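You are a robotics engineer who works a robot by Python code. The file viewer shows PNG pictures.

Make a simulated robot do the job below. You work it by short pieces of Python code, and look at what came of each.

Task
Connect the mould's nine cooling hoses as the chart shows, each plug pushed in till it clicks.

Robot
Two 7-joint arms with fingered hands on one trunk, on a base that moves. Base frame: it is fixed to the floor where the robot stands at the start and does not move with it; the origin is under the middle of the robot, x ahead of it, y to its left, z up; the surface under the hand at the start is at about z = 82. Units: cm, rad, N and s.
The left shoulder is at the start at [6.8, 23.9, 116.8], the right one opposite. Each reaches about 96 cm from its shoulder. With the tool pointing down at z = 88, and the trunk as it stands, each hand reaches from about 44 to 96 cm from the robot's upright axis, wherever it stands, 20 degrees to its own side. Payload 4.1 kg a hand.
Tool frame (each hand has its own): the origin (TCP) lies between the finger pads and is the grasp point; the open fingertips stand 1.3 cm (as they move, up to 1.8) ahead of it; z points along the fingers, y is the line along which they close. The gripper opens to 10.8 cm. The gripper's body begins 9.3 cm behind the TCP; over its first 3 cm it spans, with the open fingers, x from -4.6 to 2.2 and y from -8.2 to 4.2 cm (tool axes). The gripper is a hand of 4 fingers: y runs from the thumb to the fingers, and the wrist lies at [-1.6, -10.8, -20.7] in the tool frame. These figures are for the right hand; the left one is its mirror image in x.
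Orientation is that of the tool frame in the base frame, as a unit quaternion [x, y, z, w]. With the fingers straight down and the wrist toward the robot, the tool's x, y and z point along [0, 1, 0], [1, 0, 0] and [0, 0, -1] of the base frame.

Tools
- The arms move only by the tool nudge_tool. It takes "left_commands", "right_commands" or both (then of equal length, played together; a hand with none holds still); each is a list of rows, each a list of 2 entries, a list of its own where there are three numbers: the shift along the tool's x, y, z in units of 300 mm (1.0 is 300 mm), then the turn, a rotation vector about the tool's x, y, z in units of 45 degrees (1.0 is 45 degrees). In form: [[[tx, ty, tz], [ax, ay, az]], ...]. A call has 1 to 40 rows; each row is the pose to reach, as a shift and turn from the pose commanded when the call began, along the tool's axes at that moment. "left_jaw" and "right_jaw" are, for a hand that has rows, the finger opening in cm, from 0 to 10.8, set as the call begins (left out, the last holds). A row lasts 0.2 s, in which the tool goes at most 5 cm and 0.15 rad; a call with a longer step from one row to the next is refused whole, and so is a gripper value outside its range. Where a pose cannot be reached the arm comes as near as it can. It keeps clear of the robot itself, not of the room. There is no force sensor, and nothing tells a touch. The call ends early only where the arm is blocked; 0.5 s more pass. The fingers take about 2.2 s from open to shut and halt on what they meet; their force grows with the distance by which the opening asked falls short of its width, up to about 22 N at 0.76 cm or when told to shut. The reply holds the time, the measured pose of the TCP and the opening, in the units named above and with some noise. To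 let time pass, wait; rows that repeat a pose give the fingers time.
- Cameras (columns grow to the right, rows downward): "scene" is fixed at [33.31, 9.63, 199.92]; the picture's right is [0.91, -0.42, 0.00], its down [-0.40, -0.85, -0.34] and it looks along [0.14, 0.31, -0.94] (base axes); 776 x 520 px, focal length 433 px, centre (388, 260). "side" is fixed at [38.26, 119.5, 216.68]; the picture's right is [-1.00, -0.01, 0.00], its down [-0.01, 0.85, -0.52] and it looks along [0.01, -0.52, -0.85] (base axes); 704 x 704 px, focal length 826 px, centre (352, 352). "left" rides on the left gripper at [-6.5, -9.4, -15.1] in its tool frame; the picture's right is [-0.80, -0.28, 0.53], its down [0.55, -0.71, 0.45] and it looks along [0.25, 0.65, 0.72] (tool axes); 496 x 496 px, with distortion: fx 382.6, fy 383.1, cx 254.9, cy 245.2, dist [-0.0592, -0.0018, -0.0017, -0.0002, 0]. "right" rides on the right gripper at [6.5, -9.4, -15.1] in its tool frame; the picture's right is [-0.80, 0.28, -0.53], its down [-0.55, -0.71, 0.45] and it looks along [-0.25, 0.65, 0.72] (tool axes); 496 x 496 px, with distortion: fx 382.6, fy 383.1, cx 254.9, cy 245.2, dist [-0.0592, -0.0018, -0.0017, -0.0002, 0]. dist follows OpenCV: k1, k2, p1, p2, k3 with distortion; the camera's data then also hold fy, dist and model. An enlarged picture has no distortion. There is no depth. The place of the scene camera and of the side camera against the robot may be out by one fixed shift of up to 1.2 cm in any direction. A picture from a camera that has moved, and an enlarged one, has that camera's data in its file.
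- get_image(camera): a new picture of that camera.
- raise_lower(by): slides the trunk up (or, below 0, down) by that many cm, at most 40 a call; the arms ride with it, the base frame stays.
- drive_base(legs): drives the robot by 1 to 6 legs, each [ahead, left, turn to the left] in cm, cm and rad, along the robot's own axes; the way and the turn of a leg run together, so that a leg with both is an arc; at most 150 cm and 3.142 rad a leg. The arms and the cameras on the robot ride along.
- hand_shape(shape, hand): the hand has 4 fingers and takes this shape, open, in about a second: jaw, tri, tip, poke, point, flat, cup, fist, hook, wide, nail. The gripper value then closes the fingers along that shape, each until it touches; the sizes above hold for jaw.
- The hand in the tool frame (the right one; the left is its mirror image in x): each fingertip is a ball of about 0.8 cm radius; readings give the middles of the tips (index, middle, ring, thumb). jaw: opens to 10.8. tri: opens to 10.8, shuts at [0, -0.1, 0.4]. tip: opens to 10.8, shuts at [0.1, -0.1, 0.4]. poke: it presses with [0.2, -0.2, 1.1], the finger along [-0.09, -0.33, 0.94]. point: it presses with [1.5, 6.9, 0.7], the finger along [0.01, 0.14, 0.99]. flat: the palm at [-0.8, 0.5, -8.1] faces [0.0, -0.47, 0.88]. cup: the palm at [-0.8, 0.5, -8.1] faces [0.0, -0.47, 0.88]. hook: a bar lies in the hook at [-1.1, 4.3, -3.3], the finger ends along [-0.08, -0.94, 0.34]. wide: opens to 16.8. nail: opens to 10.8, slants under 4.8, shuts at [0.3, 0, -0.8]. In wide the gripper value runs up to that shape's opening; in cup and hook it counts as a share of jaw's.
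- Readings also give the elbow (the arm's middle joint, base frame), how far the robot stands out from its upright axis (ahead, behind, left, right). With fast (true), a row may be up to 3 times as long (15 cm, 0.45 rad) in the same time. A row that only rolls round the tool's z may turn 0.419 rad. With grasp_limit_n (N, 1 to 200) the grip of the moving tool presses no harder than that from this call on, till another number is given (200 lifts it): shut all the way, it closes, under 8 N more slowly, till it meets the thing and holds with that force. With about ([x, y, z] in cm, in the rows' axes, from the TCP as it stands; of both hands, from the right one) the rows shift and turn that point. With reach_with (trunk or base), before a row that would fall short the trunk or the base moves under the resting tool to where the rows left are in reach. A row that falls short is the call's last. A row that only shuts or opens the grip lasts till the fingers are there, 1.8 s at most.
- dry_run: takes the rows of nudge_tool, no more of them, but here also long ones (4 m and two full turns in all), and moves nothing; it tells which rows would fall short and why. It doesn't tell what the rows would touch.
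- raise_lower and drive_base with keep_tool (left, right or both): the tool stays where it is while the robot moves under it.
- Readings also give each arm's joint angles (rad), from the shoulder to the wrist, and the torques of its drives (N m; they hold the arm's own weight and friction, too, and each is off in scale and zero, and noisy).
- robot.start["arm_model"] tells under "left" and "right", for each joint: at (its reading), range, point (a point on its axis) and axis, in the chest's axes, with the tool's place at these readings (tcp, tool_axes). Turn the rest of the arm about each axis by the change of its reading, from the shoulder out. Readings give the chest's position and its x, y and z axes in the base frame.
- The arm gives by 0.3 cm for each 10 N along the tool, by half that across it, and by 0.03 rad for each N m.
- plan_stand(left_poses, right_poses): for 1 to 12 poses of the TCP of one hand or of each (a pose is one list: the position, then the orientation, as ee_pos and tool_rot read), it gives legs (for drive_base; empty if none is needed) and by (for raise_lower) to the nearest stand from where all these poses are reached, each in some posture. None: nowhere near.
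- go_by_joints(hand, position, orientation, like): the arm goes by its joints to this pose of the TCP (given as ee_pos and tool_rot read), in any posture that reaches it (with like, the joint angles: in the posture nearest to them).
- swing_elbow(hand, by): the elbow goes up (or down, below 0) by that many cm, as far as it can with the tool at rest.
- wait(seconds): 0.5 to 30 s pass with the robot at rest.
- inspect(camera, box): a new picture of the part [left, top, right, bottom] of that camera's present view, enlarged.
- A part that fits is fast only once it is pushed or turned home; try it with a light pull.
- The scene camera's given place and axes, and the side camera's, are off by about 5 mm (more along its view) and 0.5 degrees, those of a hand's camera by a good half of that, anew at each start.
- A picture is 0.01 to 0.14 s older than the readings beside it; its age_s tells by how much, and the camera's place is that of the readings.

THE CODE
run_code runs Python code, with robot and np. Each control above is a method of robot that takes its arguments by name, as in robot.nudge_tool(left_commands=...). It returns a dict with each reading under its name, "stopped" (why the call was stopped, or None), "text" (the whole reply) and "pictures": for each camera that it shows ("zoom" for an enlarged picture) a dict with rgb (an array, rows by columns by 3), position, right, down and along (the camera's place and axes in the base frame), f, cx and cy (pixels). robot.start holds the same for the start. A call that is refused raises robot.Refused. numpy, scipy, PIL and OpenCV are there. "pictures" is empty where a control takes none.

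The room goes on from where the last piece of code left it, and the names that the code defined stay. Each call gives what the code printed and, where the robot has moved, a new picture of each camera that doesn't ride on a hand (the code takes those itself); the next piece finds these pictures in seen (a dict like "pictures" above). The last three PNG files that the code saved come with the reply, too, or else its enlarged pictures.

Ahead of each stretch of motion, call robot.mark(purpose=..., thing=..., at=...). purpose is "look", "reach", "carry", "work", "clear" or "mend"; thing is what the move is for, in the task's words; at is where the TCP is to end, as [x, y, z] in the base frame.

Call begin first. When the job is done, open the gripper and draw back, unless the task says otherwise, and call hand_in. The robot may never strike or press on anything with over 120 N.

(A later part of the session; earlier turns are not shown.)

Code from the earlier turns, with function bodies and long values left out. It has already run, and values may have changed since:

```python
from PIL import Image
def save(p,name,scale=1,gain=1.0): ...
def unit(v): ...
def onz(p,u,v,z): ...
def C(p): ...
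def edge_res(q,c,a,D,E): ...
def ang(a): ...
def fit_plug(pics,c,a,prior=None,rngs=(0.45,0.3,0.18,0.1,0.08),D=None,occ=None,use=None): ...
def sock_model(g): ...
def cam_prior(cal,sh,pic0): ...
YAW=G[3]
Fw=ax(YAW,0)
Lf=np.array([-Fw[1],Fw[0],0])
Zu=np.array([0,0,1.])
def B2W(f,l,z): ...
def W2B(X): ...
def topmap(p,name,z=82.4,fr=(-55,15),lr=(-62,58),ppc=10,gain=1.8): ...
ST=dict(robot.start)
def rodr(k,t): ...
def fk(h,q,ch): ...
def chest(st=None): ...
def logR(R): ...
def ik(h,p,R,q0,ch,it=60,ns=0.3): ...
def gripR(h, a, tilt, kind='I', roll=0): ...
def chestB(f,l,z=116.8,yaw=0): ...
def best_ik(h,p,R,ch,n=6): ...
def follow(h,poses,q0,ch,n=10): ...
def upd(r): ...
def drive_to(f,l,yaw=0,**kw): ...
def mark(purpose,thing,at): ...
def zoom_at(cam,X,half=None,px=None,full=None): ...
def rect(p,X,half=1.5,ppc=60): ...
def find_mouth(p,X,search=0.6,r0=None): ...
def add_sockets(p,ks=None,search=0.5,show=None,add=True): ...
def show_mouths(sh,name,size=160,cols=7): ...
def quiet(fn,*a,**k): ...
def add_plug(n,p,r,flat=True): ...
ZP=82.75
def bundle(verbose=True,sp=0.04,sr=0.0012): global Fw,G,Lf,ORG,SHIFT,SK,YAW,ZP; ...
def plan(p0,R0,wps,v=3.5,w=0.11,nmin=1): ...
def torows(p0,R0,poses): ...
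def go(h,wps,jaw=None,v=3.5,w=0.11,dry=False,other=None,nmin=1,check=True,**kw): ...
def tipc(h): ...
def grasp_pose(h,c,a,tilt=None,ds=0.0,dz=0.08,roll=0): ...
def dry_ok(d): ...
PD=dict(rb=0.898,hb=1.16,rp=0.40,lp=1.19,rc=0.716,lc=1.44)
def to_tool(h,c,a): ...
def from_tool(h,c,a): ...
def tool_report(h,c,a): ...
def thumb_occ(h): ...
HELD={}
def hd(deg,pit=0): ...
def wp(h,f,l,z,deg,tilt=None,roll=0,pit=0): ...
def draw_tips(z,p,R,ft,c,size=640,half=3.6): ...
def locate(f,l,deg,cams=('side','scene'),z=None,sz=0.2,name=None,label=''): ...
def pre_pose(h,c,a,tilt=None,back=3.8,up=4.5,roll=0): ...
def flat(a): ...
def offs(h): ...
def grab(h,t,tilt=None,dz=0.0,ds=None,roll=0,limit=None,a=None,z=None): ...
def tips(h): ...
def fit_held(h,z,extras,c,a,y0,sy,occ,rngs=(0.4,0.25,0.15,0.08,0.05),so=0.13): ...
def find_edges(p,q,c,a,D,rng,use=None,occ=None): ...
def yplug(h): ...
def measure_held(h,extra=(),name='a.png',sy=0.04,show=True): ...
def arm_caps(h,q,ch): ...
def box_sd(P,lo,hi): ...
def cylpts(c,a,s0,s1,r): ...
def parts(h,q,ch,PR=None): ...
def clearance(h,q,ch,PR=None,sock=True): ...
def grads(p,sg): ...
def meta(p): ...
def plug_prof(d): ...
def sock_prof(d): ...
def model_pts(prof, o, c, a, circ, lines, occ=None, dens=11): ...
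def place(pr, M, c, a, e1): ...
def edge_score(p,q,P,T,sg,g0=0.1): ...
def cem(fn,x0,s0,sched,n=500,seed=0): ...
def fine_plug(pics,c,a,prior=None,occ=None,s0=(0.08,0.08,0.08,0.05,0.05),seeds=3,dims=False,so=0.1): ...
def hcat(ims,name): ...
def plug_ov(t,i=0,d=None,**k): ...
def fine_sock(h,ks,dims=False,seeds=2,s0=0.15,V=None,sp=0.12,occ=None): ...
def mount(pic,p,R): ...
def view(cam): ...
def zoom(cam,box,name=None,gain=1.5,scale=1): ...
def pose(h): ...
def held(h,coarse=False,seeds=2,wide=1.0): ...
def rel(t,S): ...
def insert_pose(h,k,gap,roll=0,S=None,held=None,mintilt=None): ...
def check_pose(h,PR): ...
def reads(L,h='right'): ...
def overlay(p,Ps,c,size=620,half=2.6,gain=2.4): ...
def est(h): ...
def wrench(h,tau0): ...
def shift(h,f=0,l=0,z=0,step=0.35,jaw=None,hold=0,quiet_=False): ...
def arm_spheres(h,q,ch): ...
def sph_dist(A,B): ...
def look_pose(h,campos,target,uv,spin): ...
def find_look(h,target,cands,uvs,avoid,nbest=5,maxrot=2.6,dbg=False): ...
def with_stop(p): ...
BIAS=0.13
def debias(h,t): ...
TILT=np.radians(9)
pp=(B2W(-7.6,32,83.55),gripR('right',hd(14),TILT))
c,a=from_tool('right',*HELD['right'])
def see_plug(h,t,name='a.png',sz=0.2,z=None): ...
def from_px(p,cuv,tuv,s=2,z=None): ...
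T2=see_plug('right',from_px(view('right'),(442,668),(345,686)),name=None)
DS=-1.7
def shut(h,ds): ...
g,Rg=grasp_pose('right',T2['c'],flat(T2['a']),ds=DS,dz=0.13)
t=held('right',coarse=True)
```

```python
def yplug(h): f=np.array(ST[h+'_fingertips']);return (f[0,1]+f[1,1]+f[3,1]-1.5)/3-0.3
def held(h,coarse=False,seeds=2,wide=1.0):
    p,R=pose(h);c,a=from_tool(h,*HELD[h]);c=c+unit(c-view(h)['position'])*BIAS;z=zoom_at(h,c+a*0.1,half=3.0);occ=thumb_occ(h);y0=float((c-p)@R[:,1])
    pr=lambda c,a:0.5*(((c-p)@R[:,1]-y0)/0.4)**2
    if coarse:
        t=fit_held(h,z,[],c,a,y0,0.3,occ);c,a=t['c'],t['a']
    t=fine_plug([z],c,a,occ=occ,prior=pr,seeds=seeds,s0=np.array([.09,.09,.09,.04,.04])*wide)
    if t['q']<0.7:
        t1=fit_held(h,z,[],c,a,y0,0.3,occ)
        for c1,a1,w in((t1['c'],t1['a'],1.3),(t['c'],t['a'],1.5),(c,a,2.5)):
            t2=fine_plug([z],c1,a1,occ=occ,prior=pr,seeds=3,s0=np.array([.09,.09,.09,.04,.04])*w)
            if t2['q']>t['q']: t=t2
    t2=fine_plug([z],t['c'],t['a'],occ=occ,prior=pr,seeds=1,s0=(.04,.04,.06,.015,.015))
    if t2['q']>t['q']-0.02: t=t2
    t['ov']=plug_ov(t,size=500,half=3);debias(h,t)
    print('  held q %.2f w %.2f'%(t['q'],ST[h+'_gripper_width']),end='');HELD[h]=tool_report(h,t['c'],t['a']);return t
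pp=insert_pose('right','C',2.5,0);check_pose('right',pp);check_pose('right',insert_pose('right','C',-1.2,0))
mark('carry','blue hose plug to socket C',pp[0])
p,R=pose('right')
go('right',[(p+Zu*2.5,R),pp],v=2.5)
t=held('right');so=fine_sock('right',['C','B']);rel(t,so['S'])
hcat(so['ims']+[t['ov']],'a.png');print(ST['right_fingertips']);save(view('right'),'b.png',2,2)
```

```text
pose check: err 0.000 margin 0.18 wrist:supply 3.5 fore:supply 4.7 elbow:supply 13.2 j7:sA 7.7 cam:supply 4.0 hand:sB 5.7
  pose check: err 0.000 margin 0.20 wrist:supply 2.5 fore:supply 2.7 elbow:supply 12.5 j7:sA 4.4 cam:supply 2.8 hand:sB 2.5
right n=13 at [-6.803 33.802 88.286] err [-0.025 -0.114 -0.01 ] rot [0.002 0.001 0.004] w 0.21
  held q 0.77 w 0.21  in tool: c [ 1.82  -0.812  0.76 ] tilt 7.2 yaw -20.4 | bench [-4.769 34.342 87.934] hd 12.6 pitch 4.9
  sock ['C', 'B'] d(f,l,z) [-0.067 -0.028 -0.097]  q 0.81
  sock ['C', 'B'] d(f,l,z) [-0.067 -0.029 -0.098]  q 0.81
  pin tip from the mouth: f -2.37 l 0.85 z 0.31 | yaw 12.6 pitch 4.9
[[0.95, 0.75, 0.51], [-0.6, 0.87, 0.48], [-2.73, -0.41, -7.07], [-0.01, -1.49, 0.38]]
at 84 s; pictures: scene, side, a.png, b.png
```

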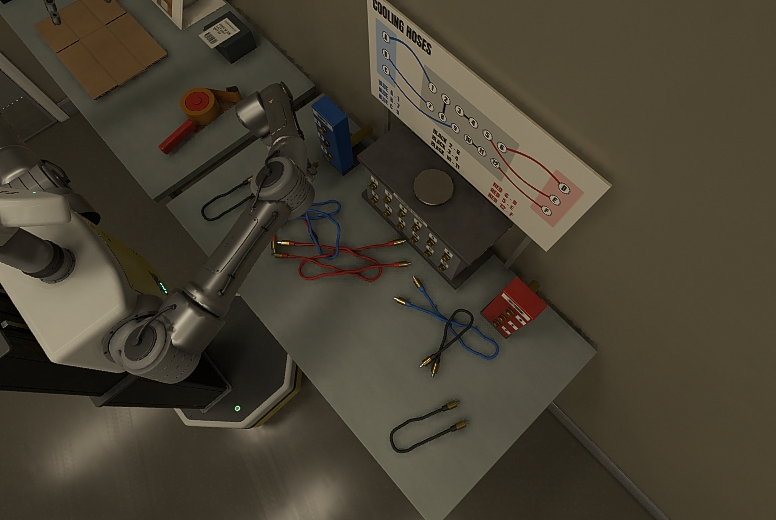

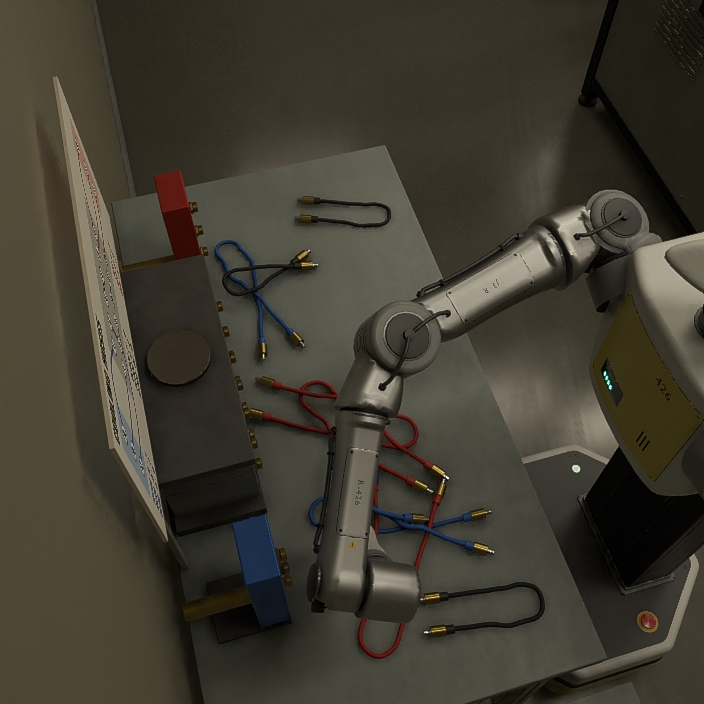

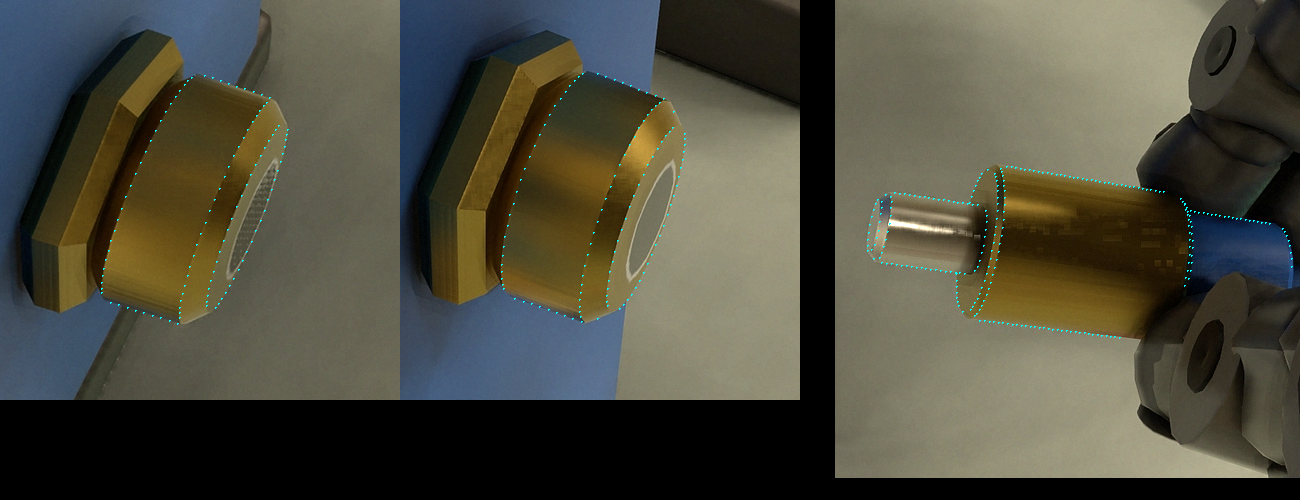

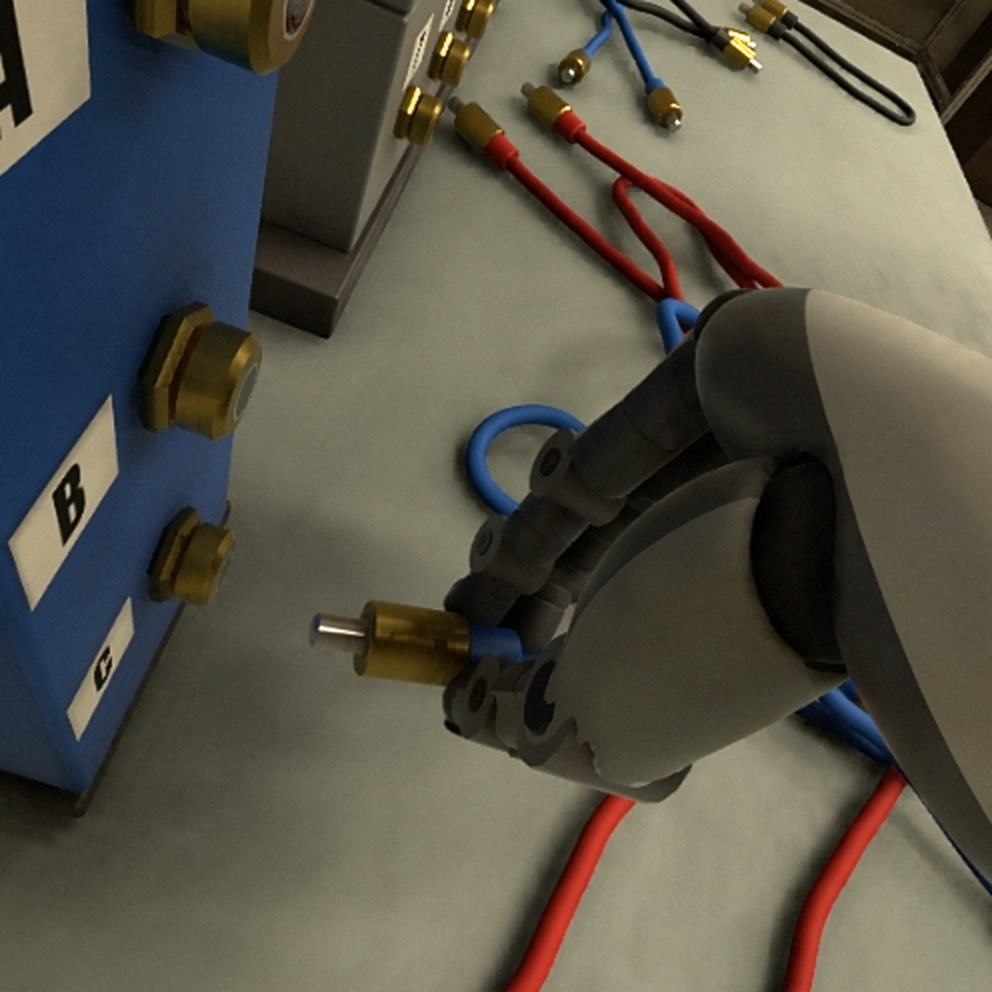

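```python
print(ST['right_joint angles'])
for roll in(0,-5,-10,-15):
    print(roll);check_pose('right',insert_pose('right','C',2.0,roll,S=so['S']));check_pose('right',insert_pose('right','C',-1.2,roll,S=so['S']))
for f_,l_,yw in((-68,34,0),(-64,30,0),(-66,36,-0.15),(-64,30,0.2)):
  for roll in(-5,-10,-15):
    ch=chestB(f_,l_,116.4,yw);q,e,mg,ps,w=follow('right',[insert_pose('right','C',-1.2,roll)],np.array(ST['right_joint angles']),ch)
    print(f_,l_,yw,roll,'%.3f %.2f'%(e,mg),q.round(2),' '.join(f'{k}:{v[0]} {v[1]}' for k,v in clearance('right',q,ch).items()))
```

```text
[1.705, 0.12, -1.693, 0.993, -1.613, 1.813, -0.211]
0
  pose check: err 0.000 margin 0.10 wrist:supply 1.4 fore:supply 1.6 elbow:supply 11.9 j7:sA 5.4 cam:supply 1.2 hand:sA 4.7
  pose check: err 0.000 margin 0.10 wrist:supply 1.5 fore:supply 1.2 elbow:supply 11.5 j7:supply 2.5 cam:supply 1.2 hand:sA 1.6
-5
  pose check: err 0.000 margin 0.04 wrist:supply 1.9 fore:supply 2.4 elbow:supply 11.9 j7:supply 5.9 cam:supply 2.7 hand:sA 4.9
  pose check: err 0.000 margin 0.04 wrist:supply 2.2 fore:supply 1.7 elbow:supply 12.1 j7:supply 2.9 cam:supply 2.7 hand:sA 2.0
-10
  pose check: err 0.023 margin 0.03 wrist:supply 2.8 fore:supply 3.3 elbow:supply 12.8 j7:supply 6.2 cam:supply 4.2 hand:sB 5.2
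  pose check: err 0.147 margin 0.03 wrist:supply 3.9 fore:supply 4.5 elbow:supply 14.6 j7:supply 5.8 cam:supply 6.6 hand:sC 3.3
-15
  pose check: err 0.093 margin 0.03 wrist:supply 4.1 fore:supply 4.6 elbow:supply 13.9 j7:supply 6.4 cam:supply 5.8 hand:sB 4.6
  pose check: err 0.308 margin 0.03 wrist:supply 6.2 fore:supply 6.9 elbow:sA 15.5 j7:supply 7.2 cam:supply 9.1 hand:sC 2.9
-68 34 0 -5 0.001 0.18 [ 1.74  0.05 -2.02  0.64 -1.29  1.83 -0.38] wrist:supply 2.1 fore:supply 1.7 elbow:supply 12.2 j7:supply 2.9 cam:supply 2.7 hand:sA 2.0
-68 34 0 -10 0.001 0.11 [ 1.72 -0.02 -2.04  0.54 -1.34  1.9  -0.42] wrist:supply 2.9 fore:supply 2.3 elbow:supply 12.0 j7:supply 3.3 cam:supply 4.1 hand:sB 2.4
-68 34 0 -15 0.002 0.03 [ 1.69 -0.11 -2.06  0.4  -1.41  1.98 -0.49] wrist:supply 4.0 fore:supply 3.3 elbow:supply 12.1 j7:supply 4.0 cam:supply 5.4 hand:sB 2.3
-64 30 0 -5 0.001 0.18 [ 1.78 -0.   -2.02  0.72 -1.21  1.83 -0.26] wrist:supply 1.9 fore:supply 1.3 elbow:supply 10.7 j7:supply 2.9 cam:supply 2.7 hand:sA 2.0
-64 30 0 -10 0.001 0.10 [ 1.76 -0.07 -2.05  0.61 -1.25  1.91 -0.31] wrist:supply 2.9 fore:supply 1.9 elbow:supply 10.4 j7:supply 3.3 cam:supply 4.1 hand:sB 2.4
-64 30 0 -15 0.015 0.03 [ 1.74 -0.15 -2.1   0.48 -1.29  1.98 -0.37] wrist:supply 4.0 fore:supply 2.5 elbow:supply 10.3 j7:supply 4.0 cam:supply 5.5 hand:sB 2.2
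-66 36 -0.15 -5 0.001 0.17 [ 1.77 -0.1  -1.98  0.57 -1.33  1.84 -0.44] wrist:supply 2.2 fore:supply 1.9 elbow:supply 12.9 j7:supply 2.9 cam:supply 2.7 hand:sA 2.0
-66 36 -0.15 -10 0.000 0.10 [ 1.74 -0.18 -2.    0.44 -1.39  1.91 -0.49] wrist:supply 3.1 fore:supply 2.5 elbow:supply 12.9 j7:supply 3.3 cam:supply 4.1 hand:sB 2.4
-66 36 -0.15 -15 0.010 0.03 [ 1.7  -0.27 -2.02  0.27 -1.49  1.98 -0.58] wrist:supply 4.0 fore:supply 3.6 elbow:supply 13.2 j7:supply 4.0 cam:supply 5.5 hand:sB 2.2
-64 30 0.2 -5 0.000 0.26 [ 1.77  0.29 -2.07  1.04 -1.16  1.75 -0.08] wrist:supply 1.9 fore:supply 1.2 elbow:supply 9.6 j7:supply 2.9 cam:supply 2.7 hand:sA 2.0
-64 30 0.2 -10 0.000 0.20 [ 1.77  0.23 -2.11  0.97 -1.15  1.81 -0.1 ] wrist:supply 3.2 fore:supply 1.5 elbow:supply 9.1 j7:supply 3.3 cam:supply 4.1 hand:sB 2.4
-64 30 0.2 -15 0.001 0.13 [ 1.77  0.16 -2.16  0.89 -1.15  1.88 -0.13] wrist:supply 4.5 fore:supply 2.0 elbow:supply 8.7 j7:supply 4.0 cam:supply 5.4 hand:sB 2.3
at 84 s; pictures: none, as the robot has not moved
```

```python
pp=insert_pose('right','C',2.0,-2,S=so['S'])
mark('carry','blue hose plug to socket C',pp[0])
go('right',[pp],v=1.5,w=0.08)
t=held('right');so=fine_sock('right',['C','B']);tip=rel(t,so['S'])
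hcat(so['ims']+[t['ov']],'a.png');print(ST['right_fingertips'],ST['right_joint angles'])
```

```text
right n=5 at [-6.42  33.901 88.554] err [ 0.11  -0.036  0.192] rot [ 0.004 -0.001 -0.003] w 0.01
  held q 0.21 w 0.01  in tool: c [2.771 0.165 0.198] tilt 3.4 yaw -46.5 | bench [-3.882 32.775 88.749] hd 26.0 pitch 1.8
  sock ['C', 'B'] d(f,l,z) [-0.075  0.022  0.03 ]  q 0.83
  sock ['C', 'B'] d(f,l,z) [-0.076  0.013  0.008]  q 0.82
  pin tip from the mouth: f -1.65 l -0.24 z 0.86 | yaw 26.0 pitch 1.8
[[1.01, 0.26, 0.44], [-0.98, -0.48, -0.02], [-2.66, -0.51, -7.02], [0.26, -0.31, 0.14]] [1.684, 0.026, -1.716, 0.71, -1.491, 1.918, -0.236]
at 85 s; pictures: scene, side, a.png
```

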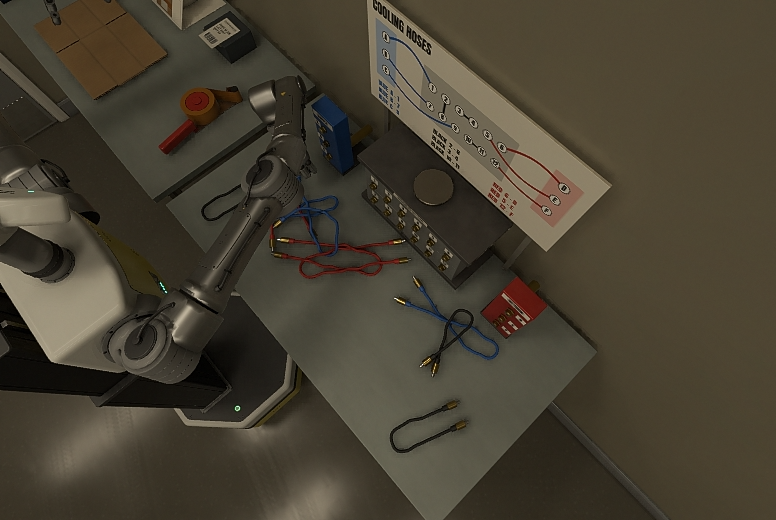

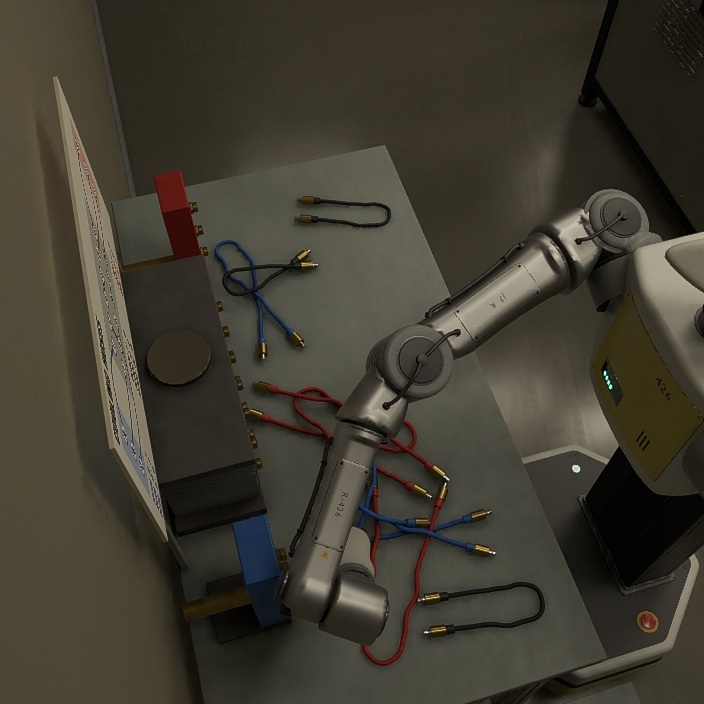

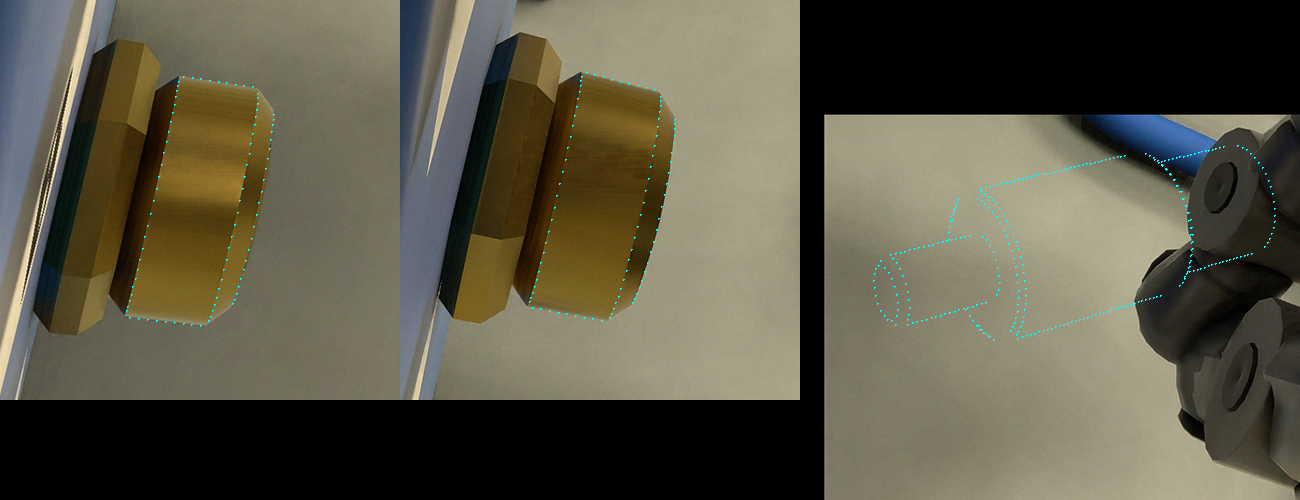

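```python
HELD.pop('right')
save(view('right'),'a.png',2,1.8)
zoom('scene',[240,150,420,290],'b.png',scale=1.5,gain=2)
```

```text
at 85 s; pictures: a.png, b.png
```

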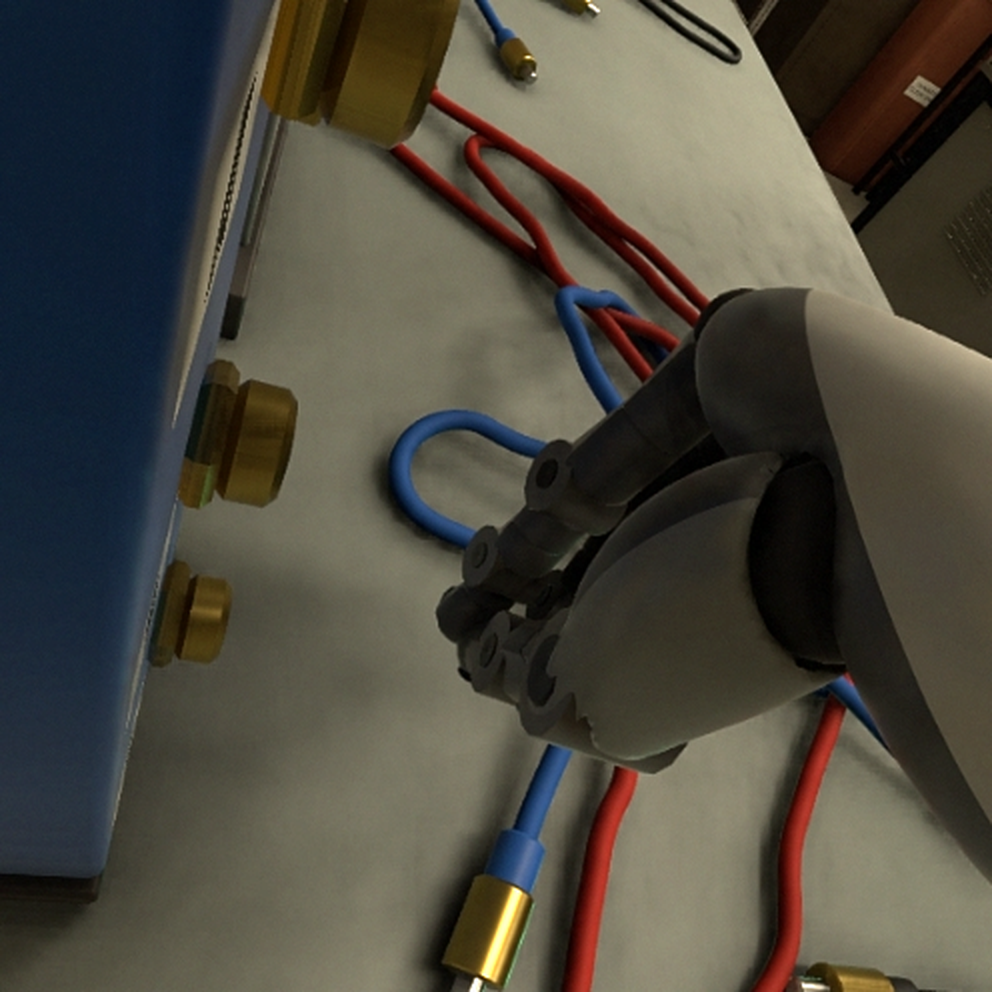

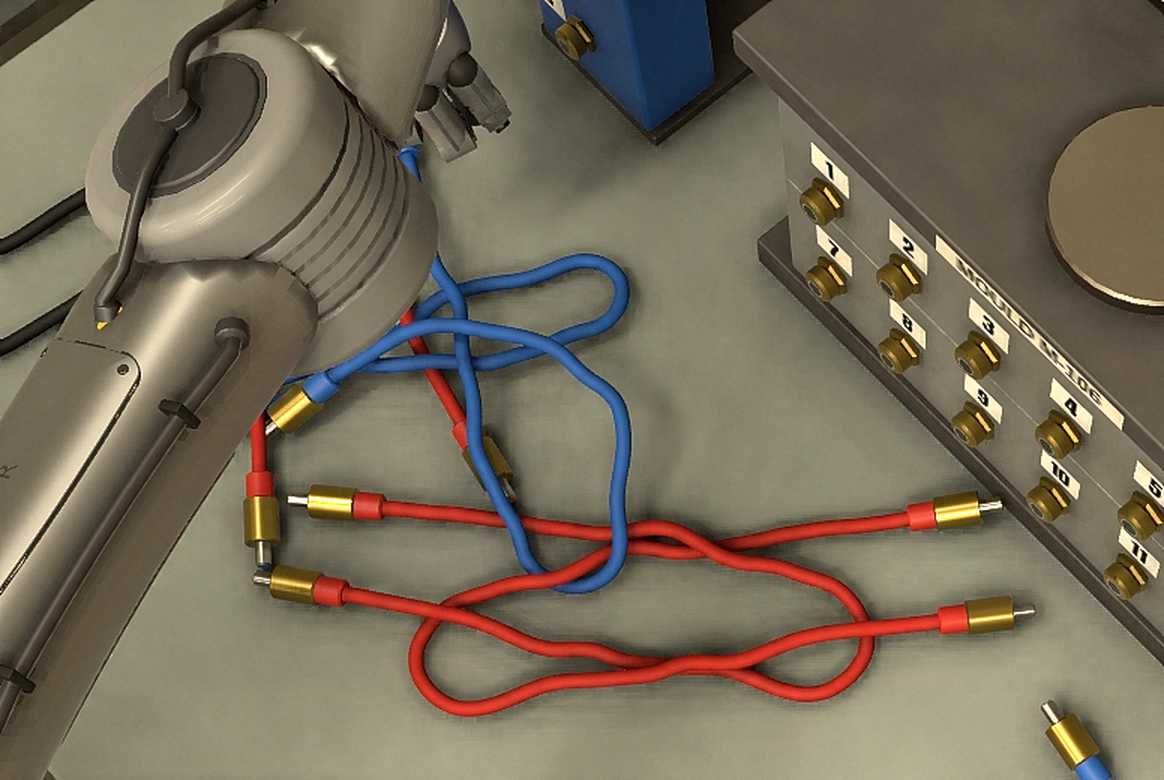

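```python
V=view('right');T=from_px(V,(489,930),(470,1010));print(W2B(T['c']),np.degrees(ang(T['a'])[0]-YAW))
for u,v in((592,880),(583,930),(575,985),(605,830)): X=onz(C(V),u/2,v/2,82.4);d=X-T['c'];print(W2B(X),'along',d@T['a'],'side',d@np.cross(Zu,T['a']))
T2=see_plug('right',T)
```

```text
[-8.435 39.611 82.886] 72.02096010156063
[-12.114  38.238  82.4  ] along -2.4412588549259184 side 3.0756308693732093
[-11.646  39.602  82.4  ] along -0.9991864639552701 side 3.051757559434868
[-11.232  41.002  82.4  ] along 0.4602350306883208 side 3.089937242022943
[-12.769  36.766  82.4  ] along -4.044048352185443 side 3.2443995262202794
  seen q 0.71: moved [0.005 0.043 0.03 ]  in tool: c [-4.633 -4.865  4.878] tilt 51.6 yaw -85.3 | bench [-8.429 39.653 82.917] hd 65.9 pitch -5.2
at 85 s; pictures: a.png
```

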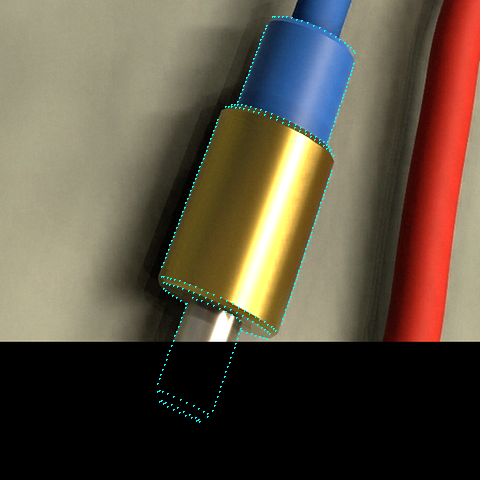

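```python
DS=-0.8;TILT=np.radians(6)
def grab(h,t,tilt=None,dz=0.06,ds=None,dy=0.0,roll=0,a=None,z=None):
    a=flat(t['a']) if a is None else a;c=t['c'].copy();ds=DS if ds is None else ds
    if z is not None: c[2]=z
    g,R=grasp_pose(h,c,a,tilt,ds=ds,dz=dz,roll=roll);g=g+R[:,1]*dy
    go(h,[(g-a*0.3+Zu*1.8,R),(g,R)],v=2.0,check=False)
    upd(robot.nudge_tool(**{h+'_commands':[[[0,0,0],[0,0,0]]]*5,h+'_jaw':0}))
    if ST[h+'_gripper_width']>1.3: upd(robot.wait(seconds=0.5))
    print('  shut: w',ST[h+'_gripper_width'],ST[h+'_fingertips'])
    ct,at=to_tool(h,t['c'],t['a']);ct=R.T@(t['c']-g);ct[1]=-0.1;HELD[h]=(ct,R.T@t['a'])
a=flat(T2['a']);pp=pre_pose('right',T2['c'],a,back=2.8,up=4.2);check_pose('right',pp)
mark('mend','blue hose plug',T2['c'])
go('right',[(B2W(-9,34.5,88.5),gripR('right',hd(20),TILT)),pp],jaw=2.7)
T3=see_plug('right',T2,name='a.png');print(ST['right_fingertips'])
grab('right',T3,dy=0.15,z=ZP)
t=held('right',coarse=True);hcat([t['ov']],'b.png')
```

```text
pose check: err 0.000 margin 0.70 wrist:supply 12.3 fore:supply 13.5 elbow:plate 18.8 j7:sA 12.2 cam:supply 17.6 hand:sB 5.5
right n=16 at [-9.735 37.107 87.408] err [-0.147  0.047 -0.167] rot [-0.007 -0.003  0.007] w 2.51
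  seen q 0.79: moved [ 0.028 -0.052  0.033]  in tool: c [2.367 0.201 4.715] tilt 11.3 yaw 0.0 | bench [-8.401 39.601 82.949] hd 66.3 pitch -5.6
[[0.95, 2.1, 0.37], [-1.02, 2.17, 0.37], [-2.65, -0.8, -6.02], [-0.13, -2.19, 0.3]]
right n=5 at [-8.599 38.824 83.556] err [0.003 0.052 0.232] rot [ 0.006  0.006 -0.009] w 2.56
  shut: w 0.99 [[0.88, 1.23, 0.36], [-0.87, 1.18, 0.33], [-2.76, -0.6, -6.93], [0.03, -1.44, 0.33]]
  held q 0.83 w 0.99  in tool: c [0.743 0.05  0.511] tilt 13.4 yaw -0.1 | bench [-8.386 39.499 83.135] hd 65.9 pitch -7.2
at 92 s; pictures: scene, side, a.png, b.png
```

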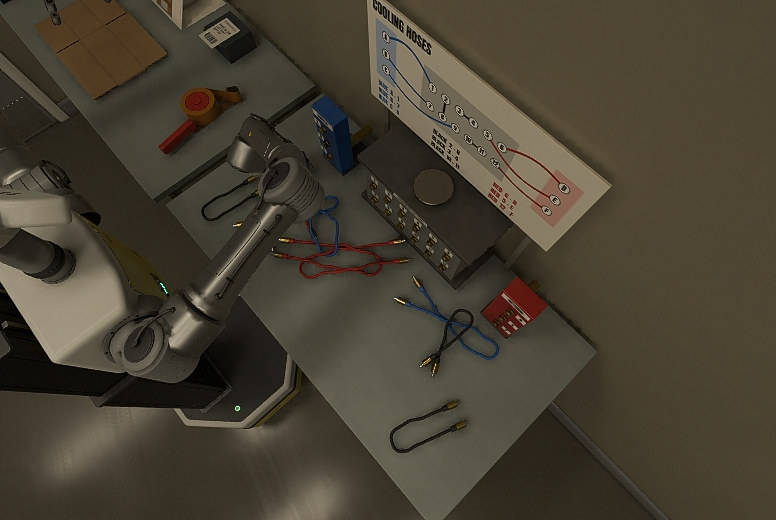

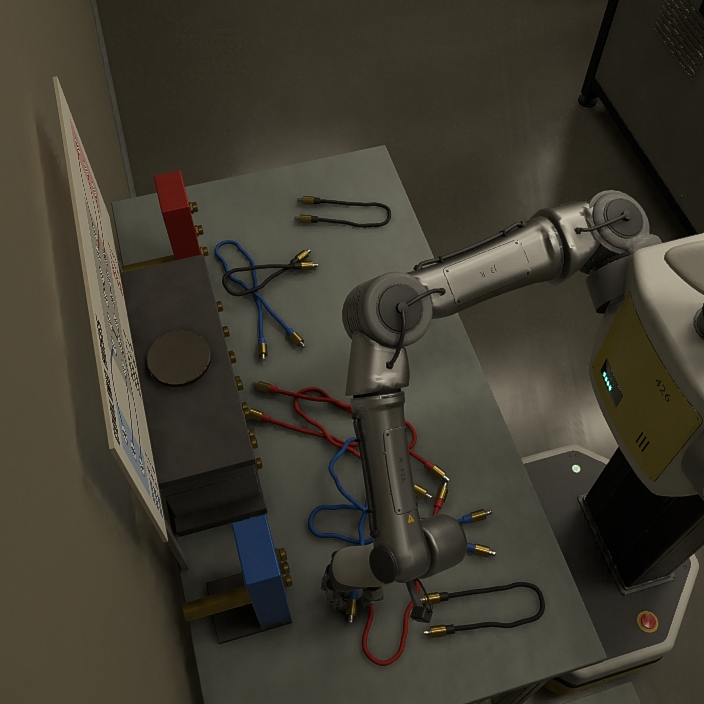

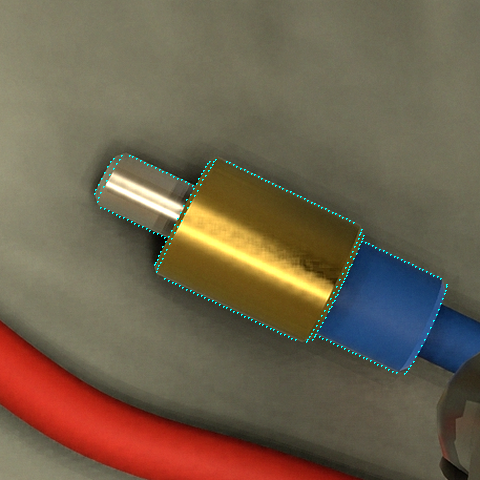

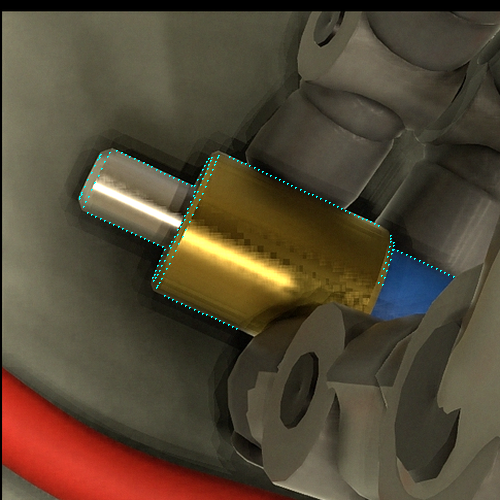

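```python
HELD['right']=(HELD['right'][0],unit([np.cos(.19),-0.04,np.sin(.19)]))
pp=insert_pose('right','C',2.2,0);check_pose('right',insert_pose('right','C',-1.2,0))
mark('carry','blue hose plug to socket C',pp[0])
p,R=pose('right')
go('right',[(p+Zu*2,R),wp('right',-10,35.5,88,20,tilt=10),pp],v=2.5)
t=held('right');so=fine_sock('right',['C','B']);tip=rel(t,so['S'])
hcat(so['ims']+[t['ov']],'a.png');print(ST['right_fingertips'])
```

```text
pose check: err 0.000 margin 0.25 wrist:supply 2.8 fore:supply 2.6 elbow:supply 12.7 j7:supply 3.7 cam:supply 3.4 hand:sB 1.4
right n=14 at [-5.043 33.845 88.112] err [ 0.379 -0.278 -0.178] rot [ 0.002 -0.     0.005] w 0.96
  held q 0.73 w 0.96  in tool: c [0.742 0.115 0.618] tilt 11.4 yaw -3.9 | bench [-4.201 33.702 87.646] hd 1.9 pitch -0.4
  sock ['C', 'B'] d(f,l,z) [ 0.051 -0.172  0.007]  q 0.82
  sock ['C', 'B'] d(f,l,z) [ 0.051 -0.172  0.007]  q 0.82
  pin tip from the mouth: f -1.86 l -0.09 z -0.31 | yaw 1.9 pitch -0.4
[[0.98, 1.24, 0.42], [-0.87, 1.18, 0.33], [-2.78, -0.51, -7.08], [0.03, -1.44, 0.33]]
at 96 s; pictures: scene, side, a.png
```

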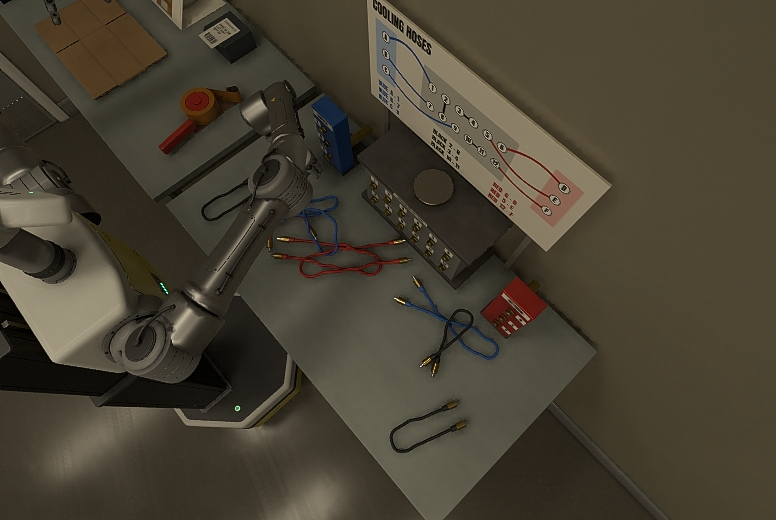

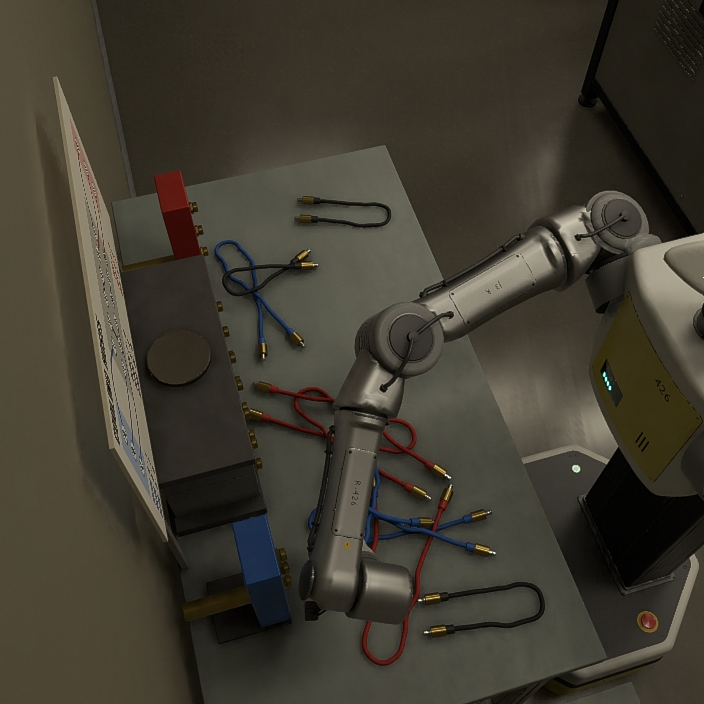

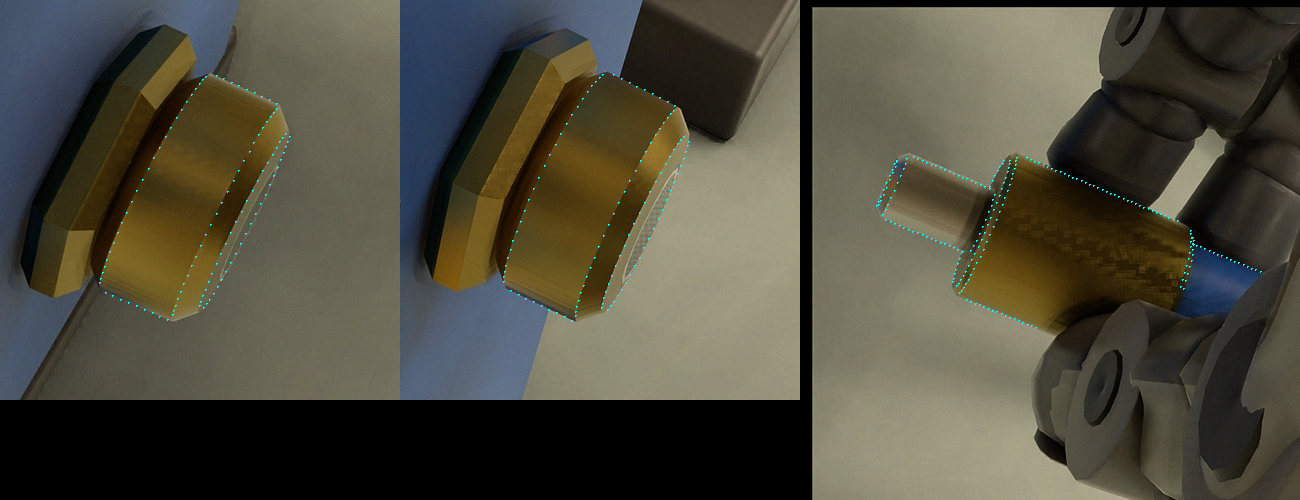

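```python
KF={'right':0.26,'left':0.26}
def yfing(h):
    f=np.array(ST[h+'_fingertips']);ct,at=HELD[h];sx=1 if h=='right' else -1
    sm=(f[1,0]-ct[0])*sx;rm=np.interp(sm,[-1.65,-1.2],[1.52,1.7])
    return (f[0,1]+f[1,1]+f[3,1]-rm)/3,(f[0,0]+f[1,0]+f[3,0])/3
def held(h,coarse=False,seeds=2,sy=0.03,z=None):
    p,R=pose(h);c,a=from_tool(h,*HELD[h]);c=c+unit(c-view(h)['position'])*BIAS;z=z or zoom_at(h,c+a*0.1,half=3.0);occ=thumb_occ(h);y0,x0=yfing(h)
    def K(c,a):
        ct=(c-p)@R;at=a@R;return ct[...,1]+(x0-ct[...,0])*at[...,1]/at[...,0]-y0
    pr=lambda c,a:0.5*((K(c,a)-KF[h])/sy)**2*3
    v=unit(c-view(h)['position']);c=c+v*(KF[h]-K(c,a))/(v@R[:,1]) if not coarse else c+R[:,1]*(KF[h]-K(c,a))
    if coarse:
        t=fit_held(h,z,[],c,a,y0+KF[h],0.06,occ);c,a=t['c'],t['a']
    t=fine_plug([z],c,a,occ=occ,prior=pr,seeds=seeds,s0=np.array([.09,.09,.09,.04,.04]))
    if t['q']<0.66:
        t1=fit_held(h,z,[],c,a,y0+KF[h],0.06,occ)
        for c1,a1,w in((t1['c'],t1['a'],1.3),(t['c'],t['a'],1.5),(c,a,2.5)):
            t2=fine_plug([z],c1,a1,occ=occ,prior=pr,seeds=3,s0=np.array([.09,.09,.09,.04,.04])*w)
            if t2['q']>t['q']: t=t2
    t2=fine_plug([z],t['c'],t['a'],occ=occ,prior=pr,seeds=2,s0=(.04,.04,.06,.02,.02))
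    if t2['q']>t['q']-0.02: t=t2
    t['K']=K(t['c'],t['a']);t['ov']=plug_ov(t,size=500,half=3);debias(h,t)
    print('  held q %.2f K %.2f w %.2f'%(t['q'],t['K'],ST[h+'_gripper_width']),end='');HELD[h]=tool_report(h,t['c'],t['a']);return t
z=t['pics'][0]
t_free=held('right',sy=0.5,z=z,seeds=4);t=held('right',z=z,seeds=3);tip=rel(t,so['S'])
hcat([t_free['ov'].resize((700,700),Image.LANCZOS),t['ov'].resize((700,700),Image.LANCZOS)],'a.png')
```

```text
held q 0.72 K 0.39 w 0.96  in tool: c [0.751 0.099 0.593] tilt 11.5 yaw -3.9 | bench [-4.197 33.719 87.672] hd 1.9 pitch -0.5
  held q 0.72 K 0.28 w 0.96  in tool: c [ 0.793 -0.008  0.416] tilt 11.5 yaw -3.1 | bench [-4.186 33.824 87.855] hd 1.1 pitch -0.6
  pin tip from the mouth: f -1.84 l 0.00 z -0.10 | yaw 1.1 pitch -0.6
at 96 s; pictures: a.png
```

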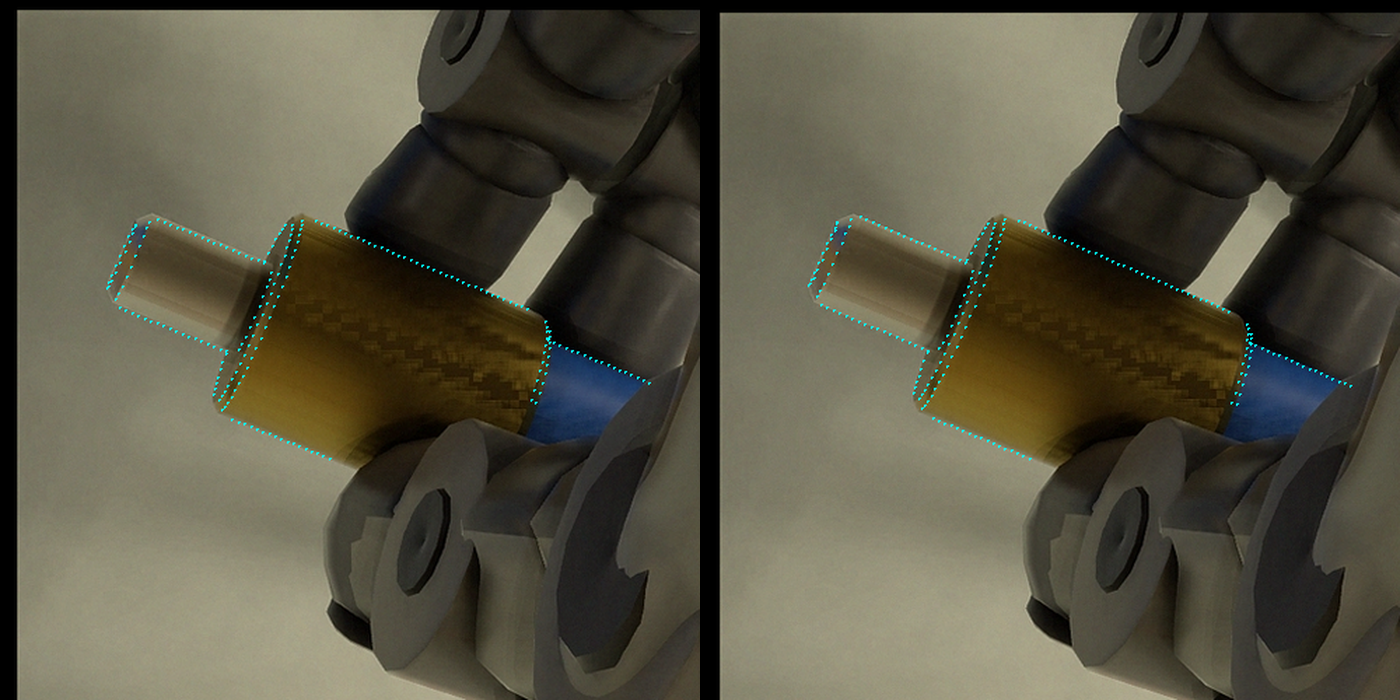

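```python
mark('work','blue hose plug into socket C',pose('right')[0]+Fw*3.2)
shift('right',1.55,-0.01,0.11,step=0.6)
t=held('right');so=fine_sock('right',['C','B']);tip=rel(t,so['S'])
hcat(so['ims']+[t['ov']],'a.png');print(ST['right_fingertips'])
```

```text
shift [ 1.55 -0.01  0.11] went [1.52  0.149 0.1  ] (f by source [1.542 1.588 1.43 ] ) force change [ 0.5 -0.  -0.4] w 0.95
  held q 0.77 K 0.27 w 0.95  in tool: c [0.781 0.018 0.46 ] tilt 11.3 yaw -3.4 | bench [-2.759 34.121 87.917] hd 1.4 pitch -0.3
  sock ['C', 'B'] d(f,l,z) [-0.136  0.003  0.011]  q 0.84
  sock ['C', 'B'] d(f,l,z) [-0.136  0.003  0.011]  q 0.84
  pin tip from the mouth: f -0.22 l 0.14 z -0.03 | yaw 1.4 pitch -0.3
[[0.98, 1.24, 0.42], [-0.93, 1.29, 0.48], [-2.78, -0.51, -7.08], [0.03, -1.44, 0.33]]
at 97 s; pictures: scene, side, a.png
```

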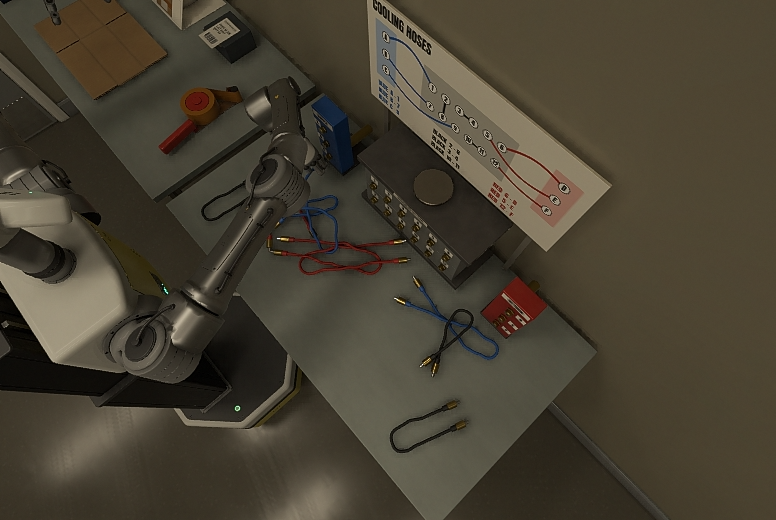

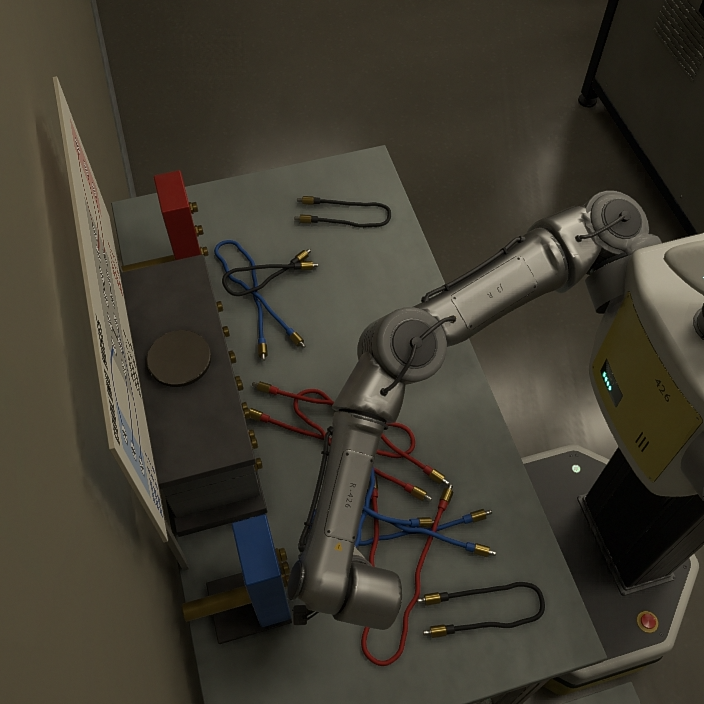

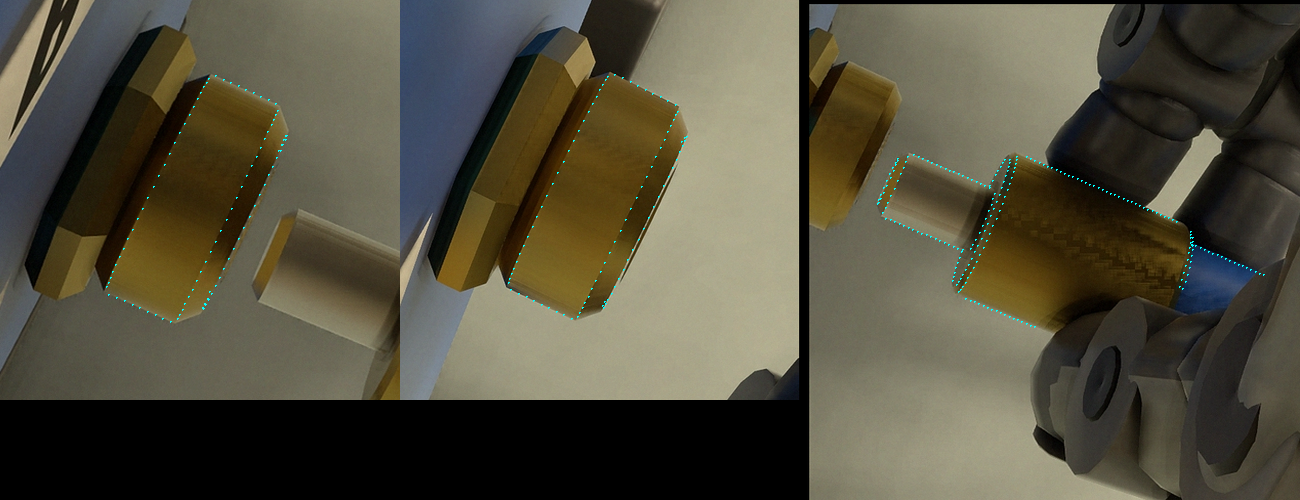

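```python
def steps(h,ds,jaw=None):
    p,R=pose(h);e0=est(h);tau0=np.array(ST[h+'_joint torques'])
    rows=torows(p,R,[(p+Fw*f+Lf*l+Zu*z,R) for f,l,z in ds]);kw={} if jaw is None else {h+'_jaw':jaw}
    upd(robot.nudge_tool(**{h+'_commands':rows},**kw));m=est(h)-e0
    print('  steps to',np.array(ds[-1]),'went',m.mean(0),'force change',wrench(h,tau0).round(1),'w',ST[h+'_gripper_width'])
def state(h,k,ks=None,name='a.png'):
    t=held(h);so=fine_sock(h,ks or [k],seeds=1);tip=rel(t,so['S']);hcat(so['ims'][:1]+[t['ov']],name);return t,so,np.array([tip@Fw,tip@Lf,tip[2]])
steps('right',[(0.03,-0.14,0.03),(0.15,-0.14,0.03),(0.33,-0.14,0.03),(0.5,-0.14,0.03)])
t,so,e=state('right','C',['C','B']);print(ST['right_fingertips'])
```

```text
steps to [ 0.5  -0.14  0.03] went [ 0.451 -0.301  0.038] force change [ 0.7 -3.1  0.8] w 0.73
  held q 0.64 K 0.29 w 0.73  in tool: c [ 0.833 -0.001  0.405] tilt 9.6 yaw -7.5 | bench [-2.248 33.816 88.032] hd 5.7 pitch 1.3
  sock ['C', 'B'] d(f,l,z) [-0.1   -0.073  0.025]  q 0.82
  pin tip from the mouth: f 0.24 l 0.09 z 0.13 | yaw 5.7 pitch 1.3
[[0.97, 1.22, 0.39], [-0.89, 1.21, 0.34], [-2.78, -0.51, -7.08], [0.02, -1.3, 0.27]]
at 99 s; pictures: scene, side, a.png
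```

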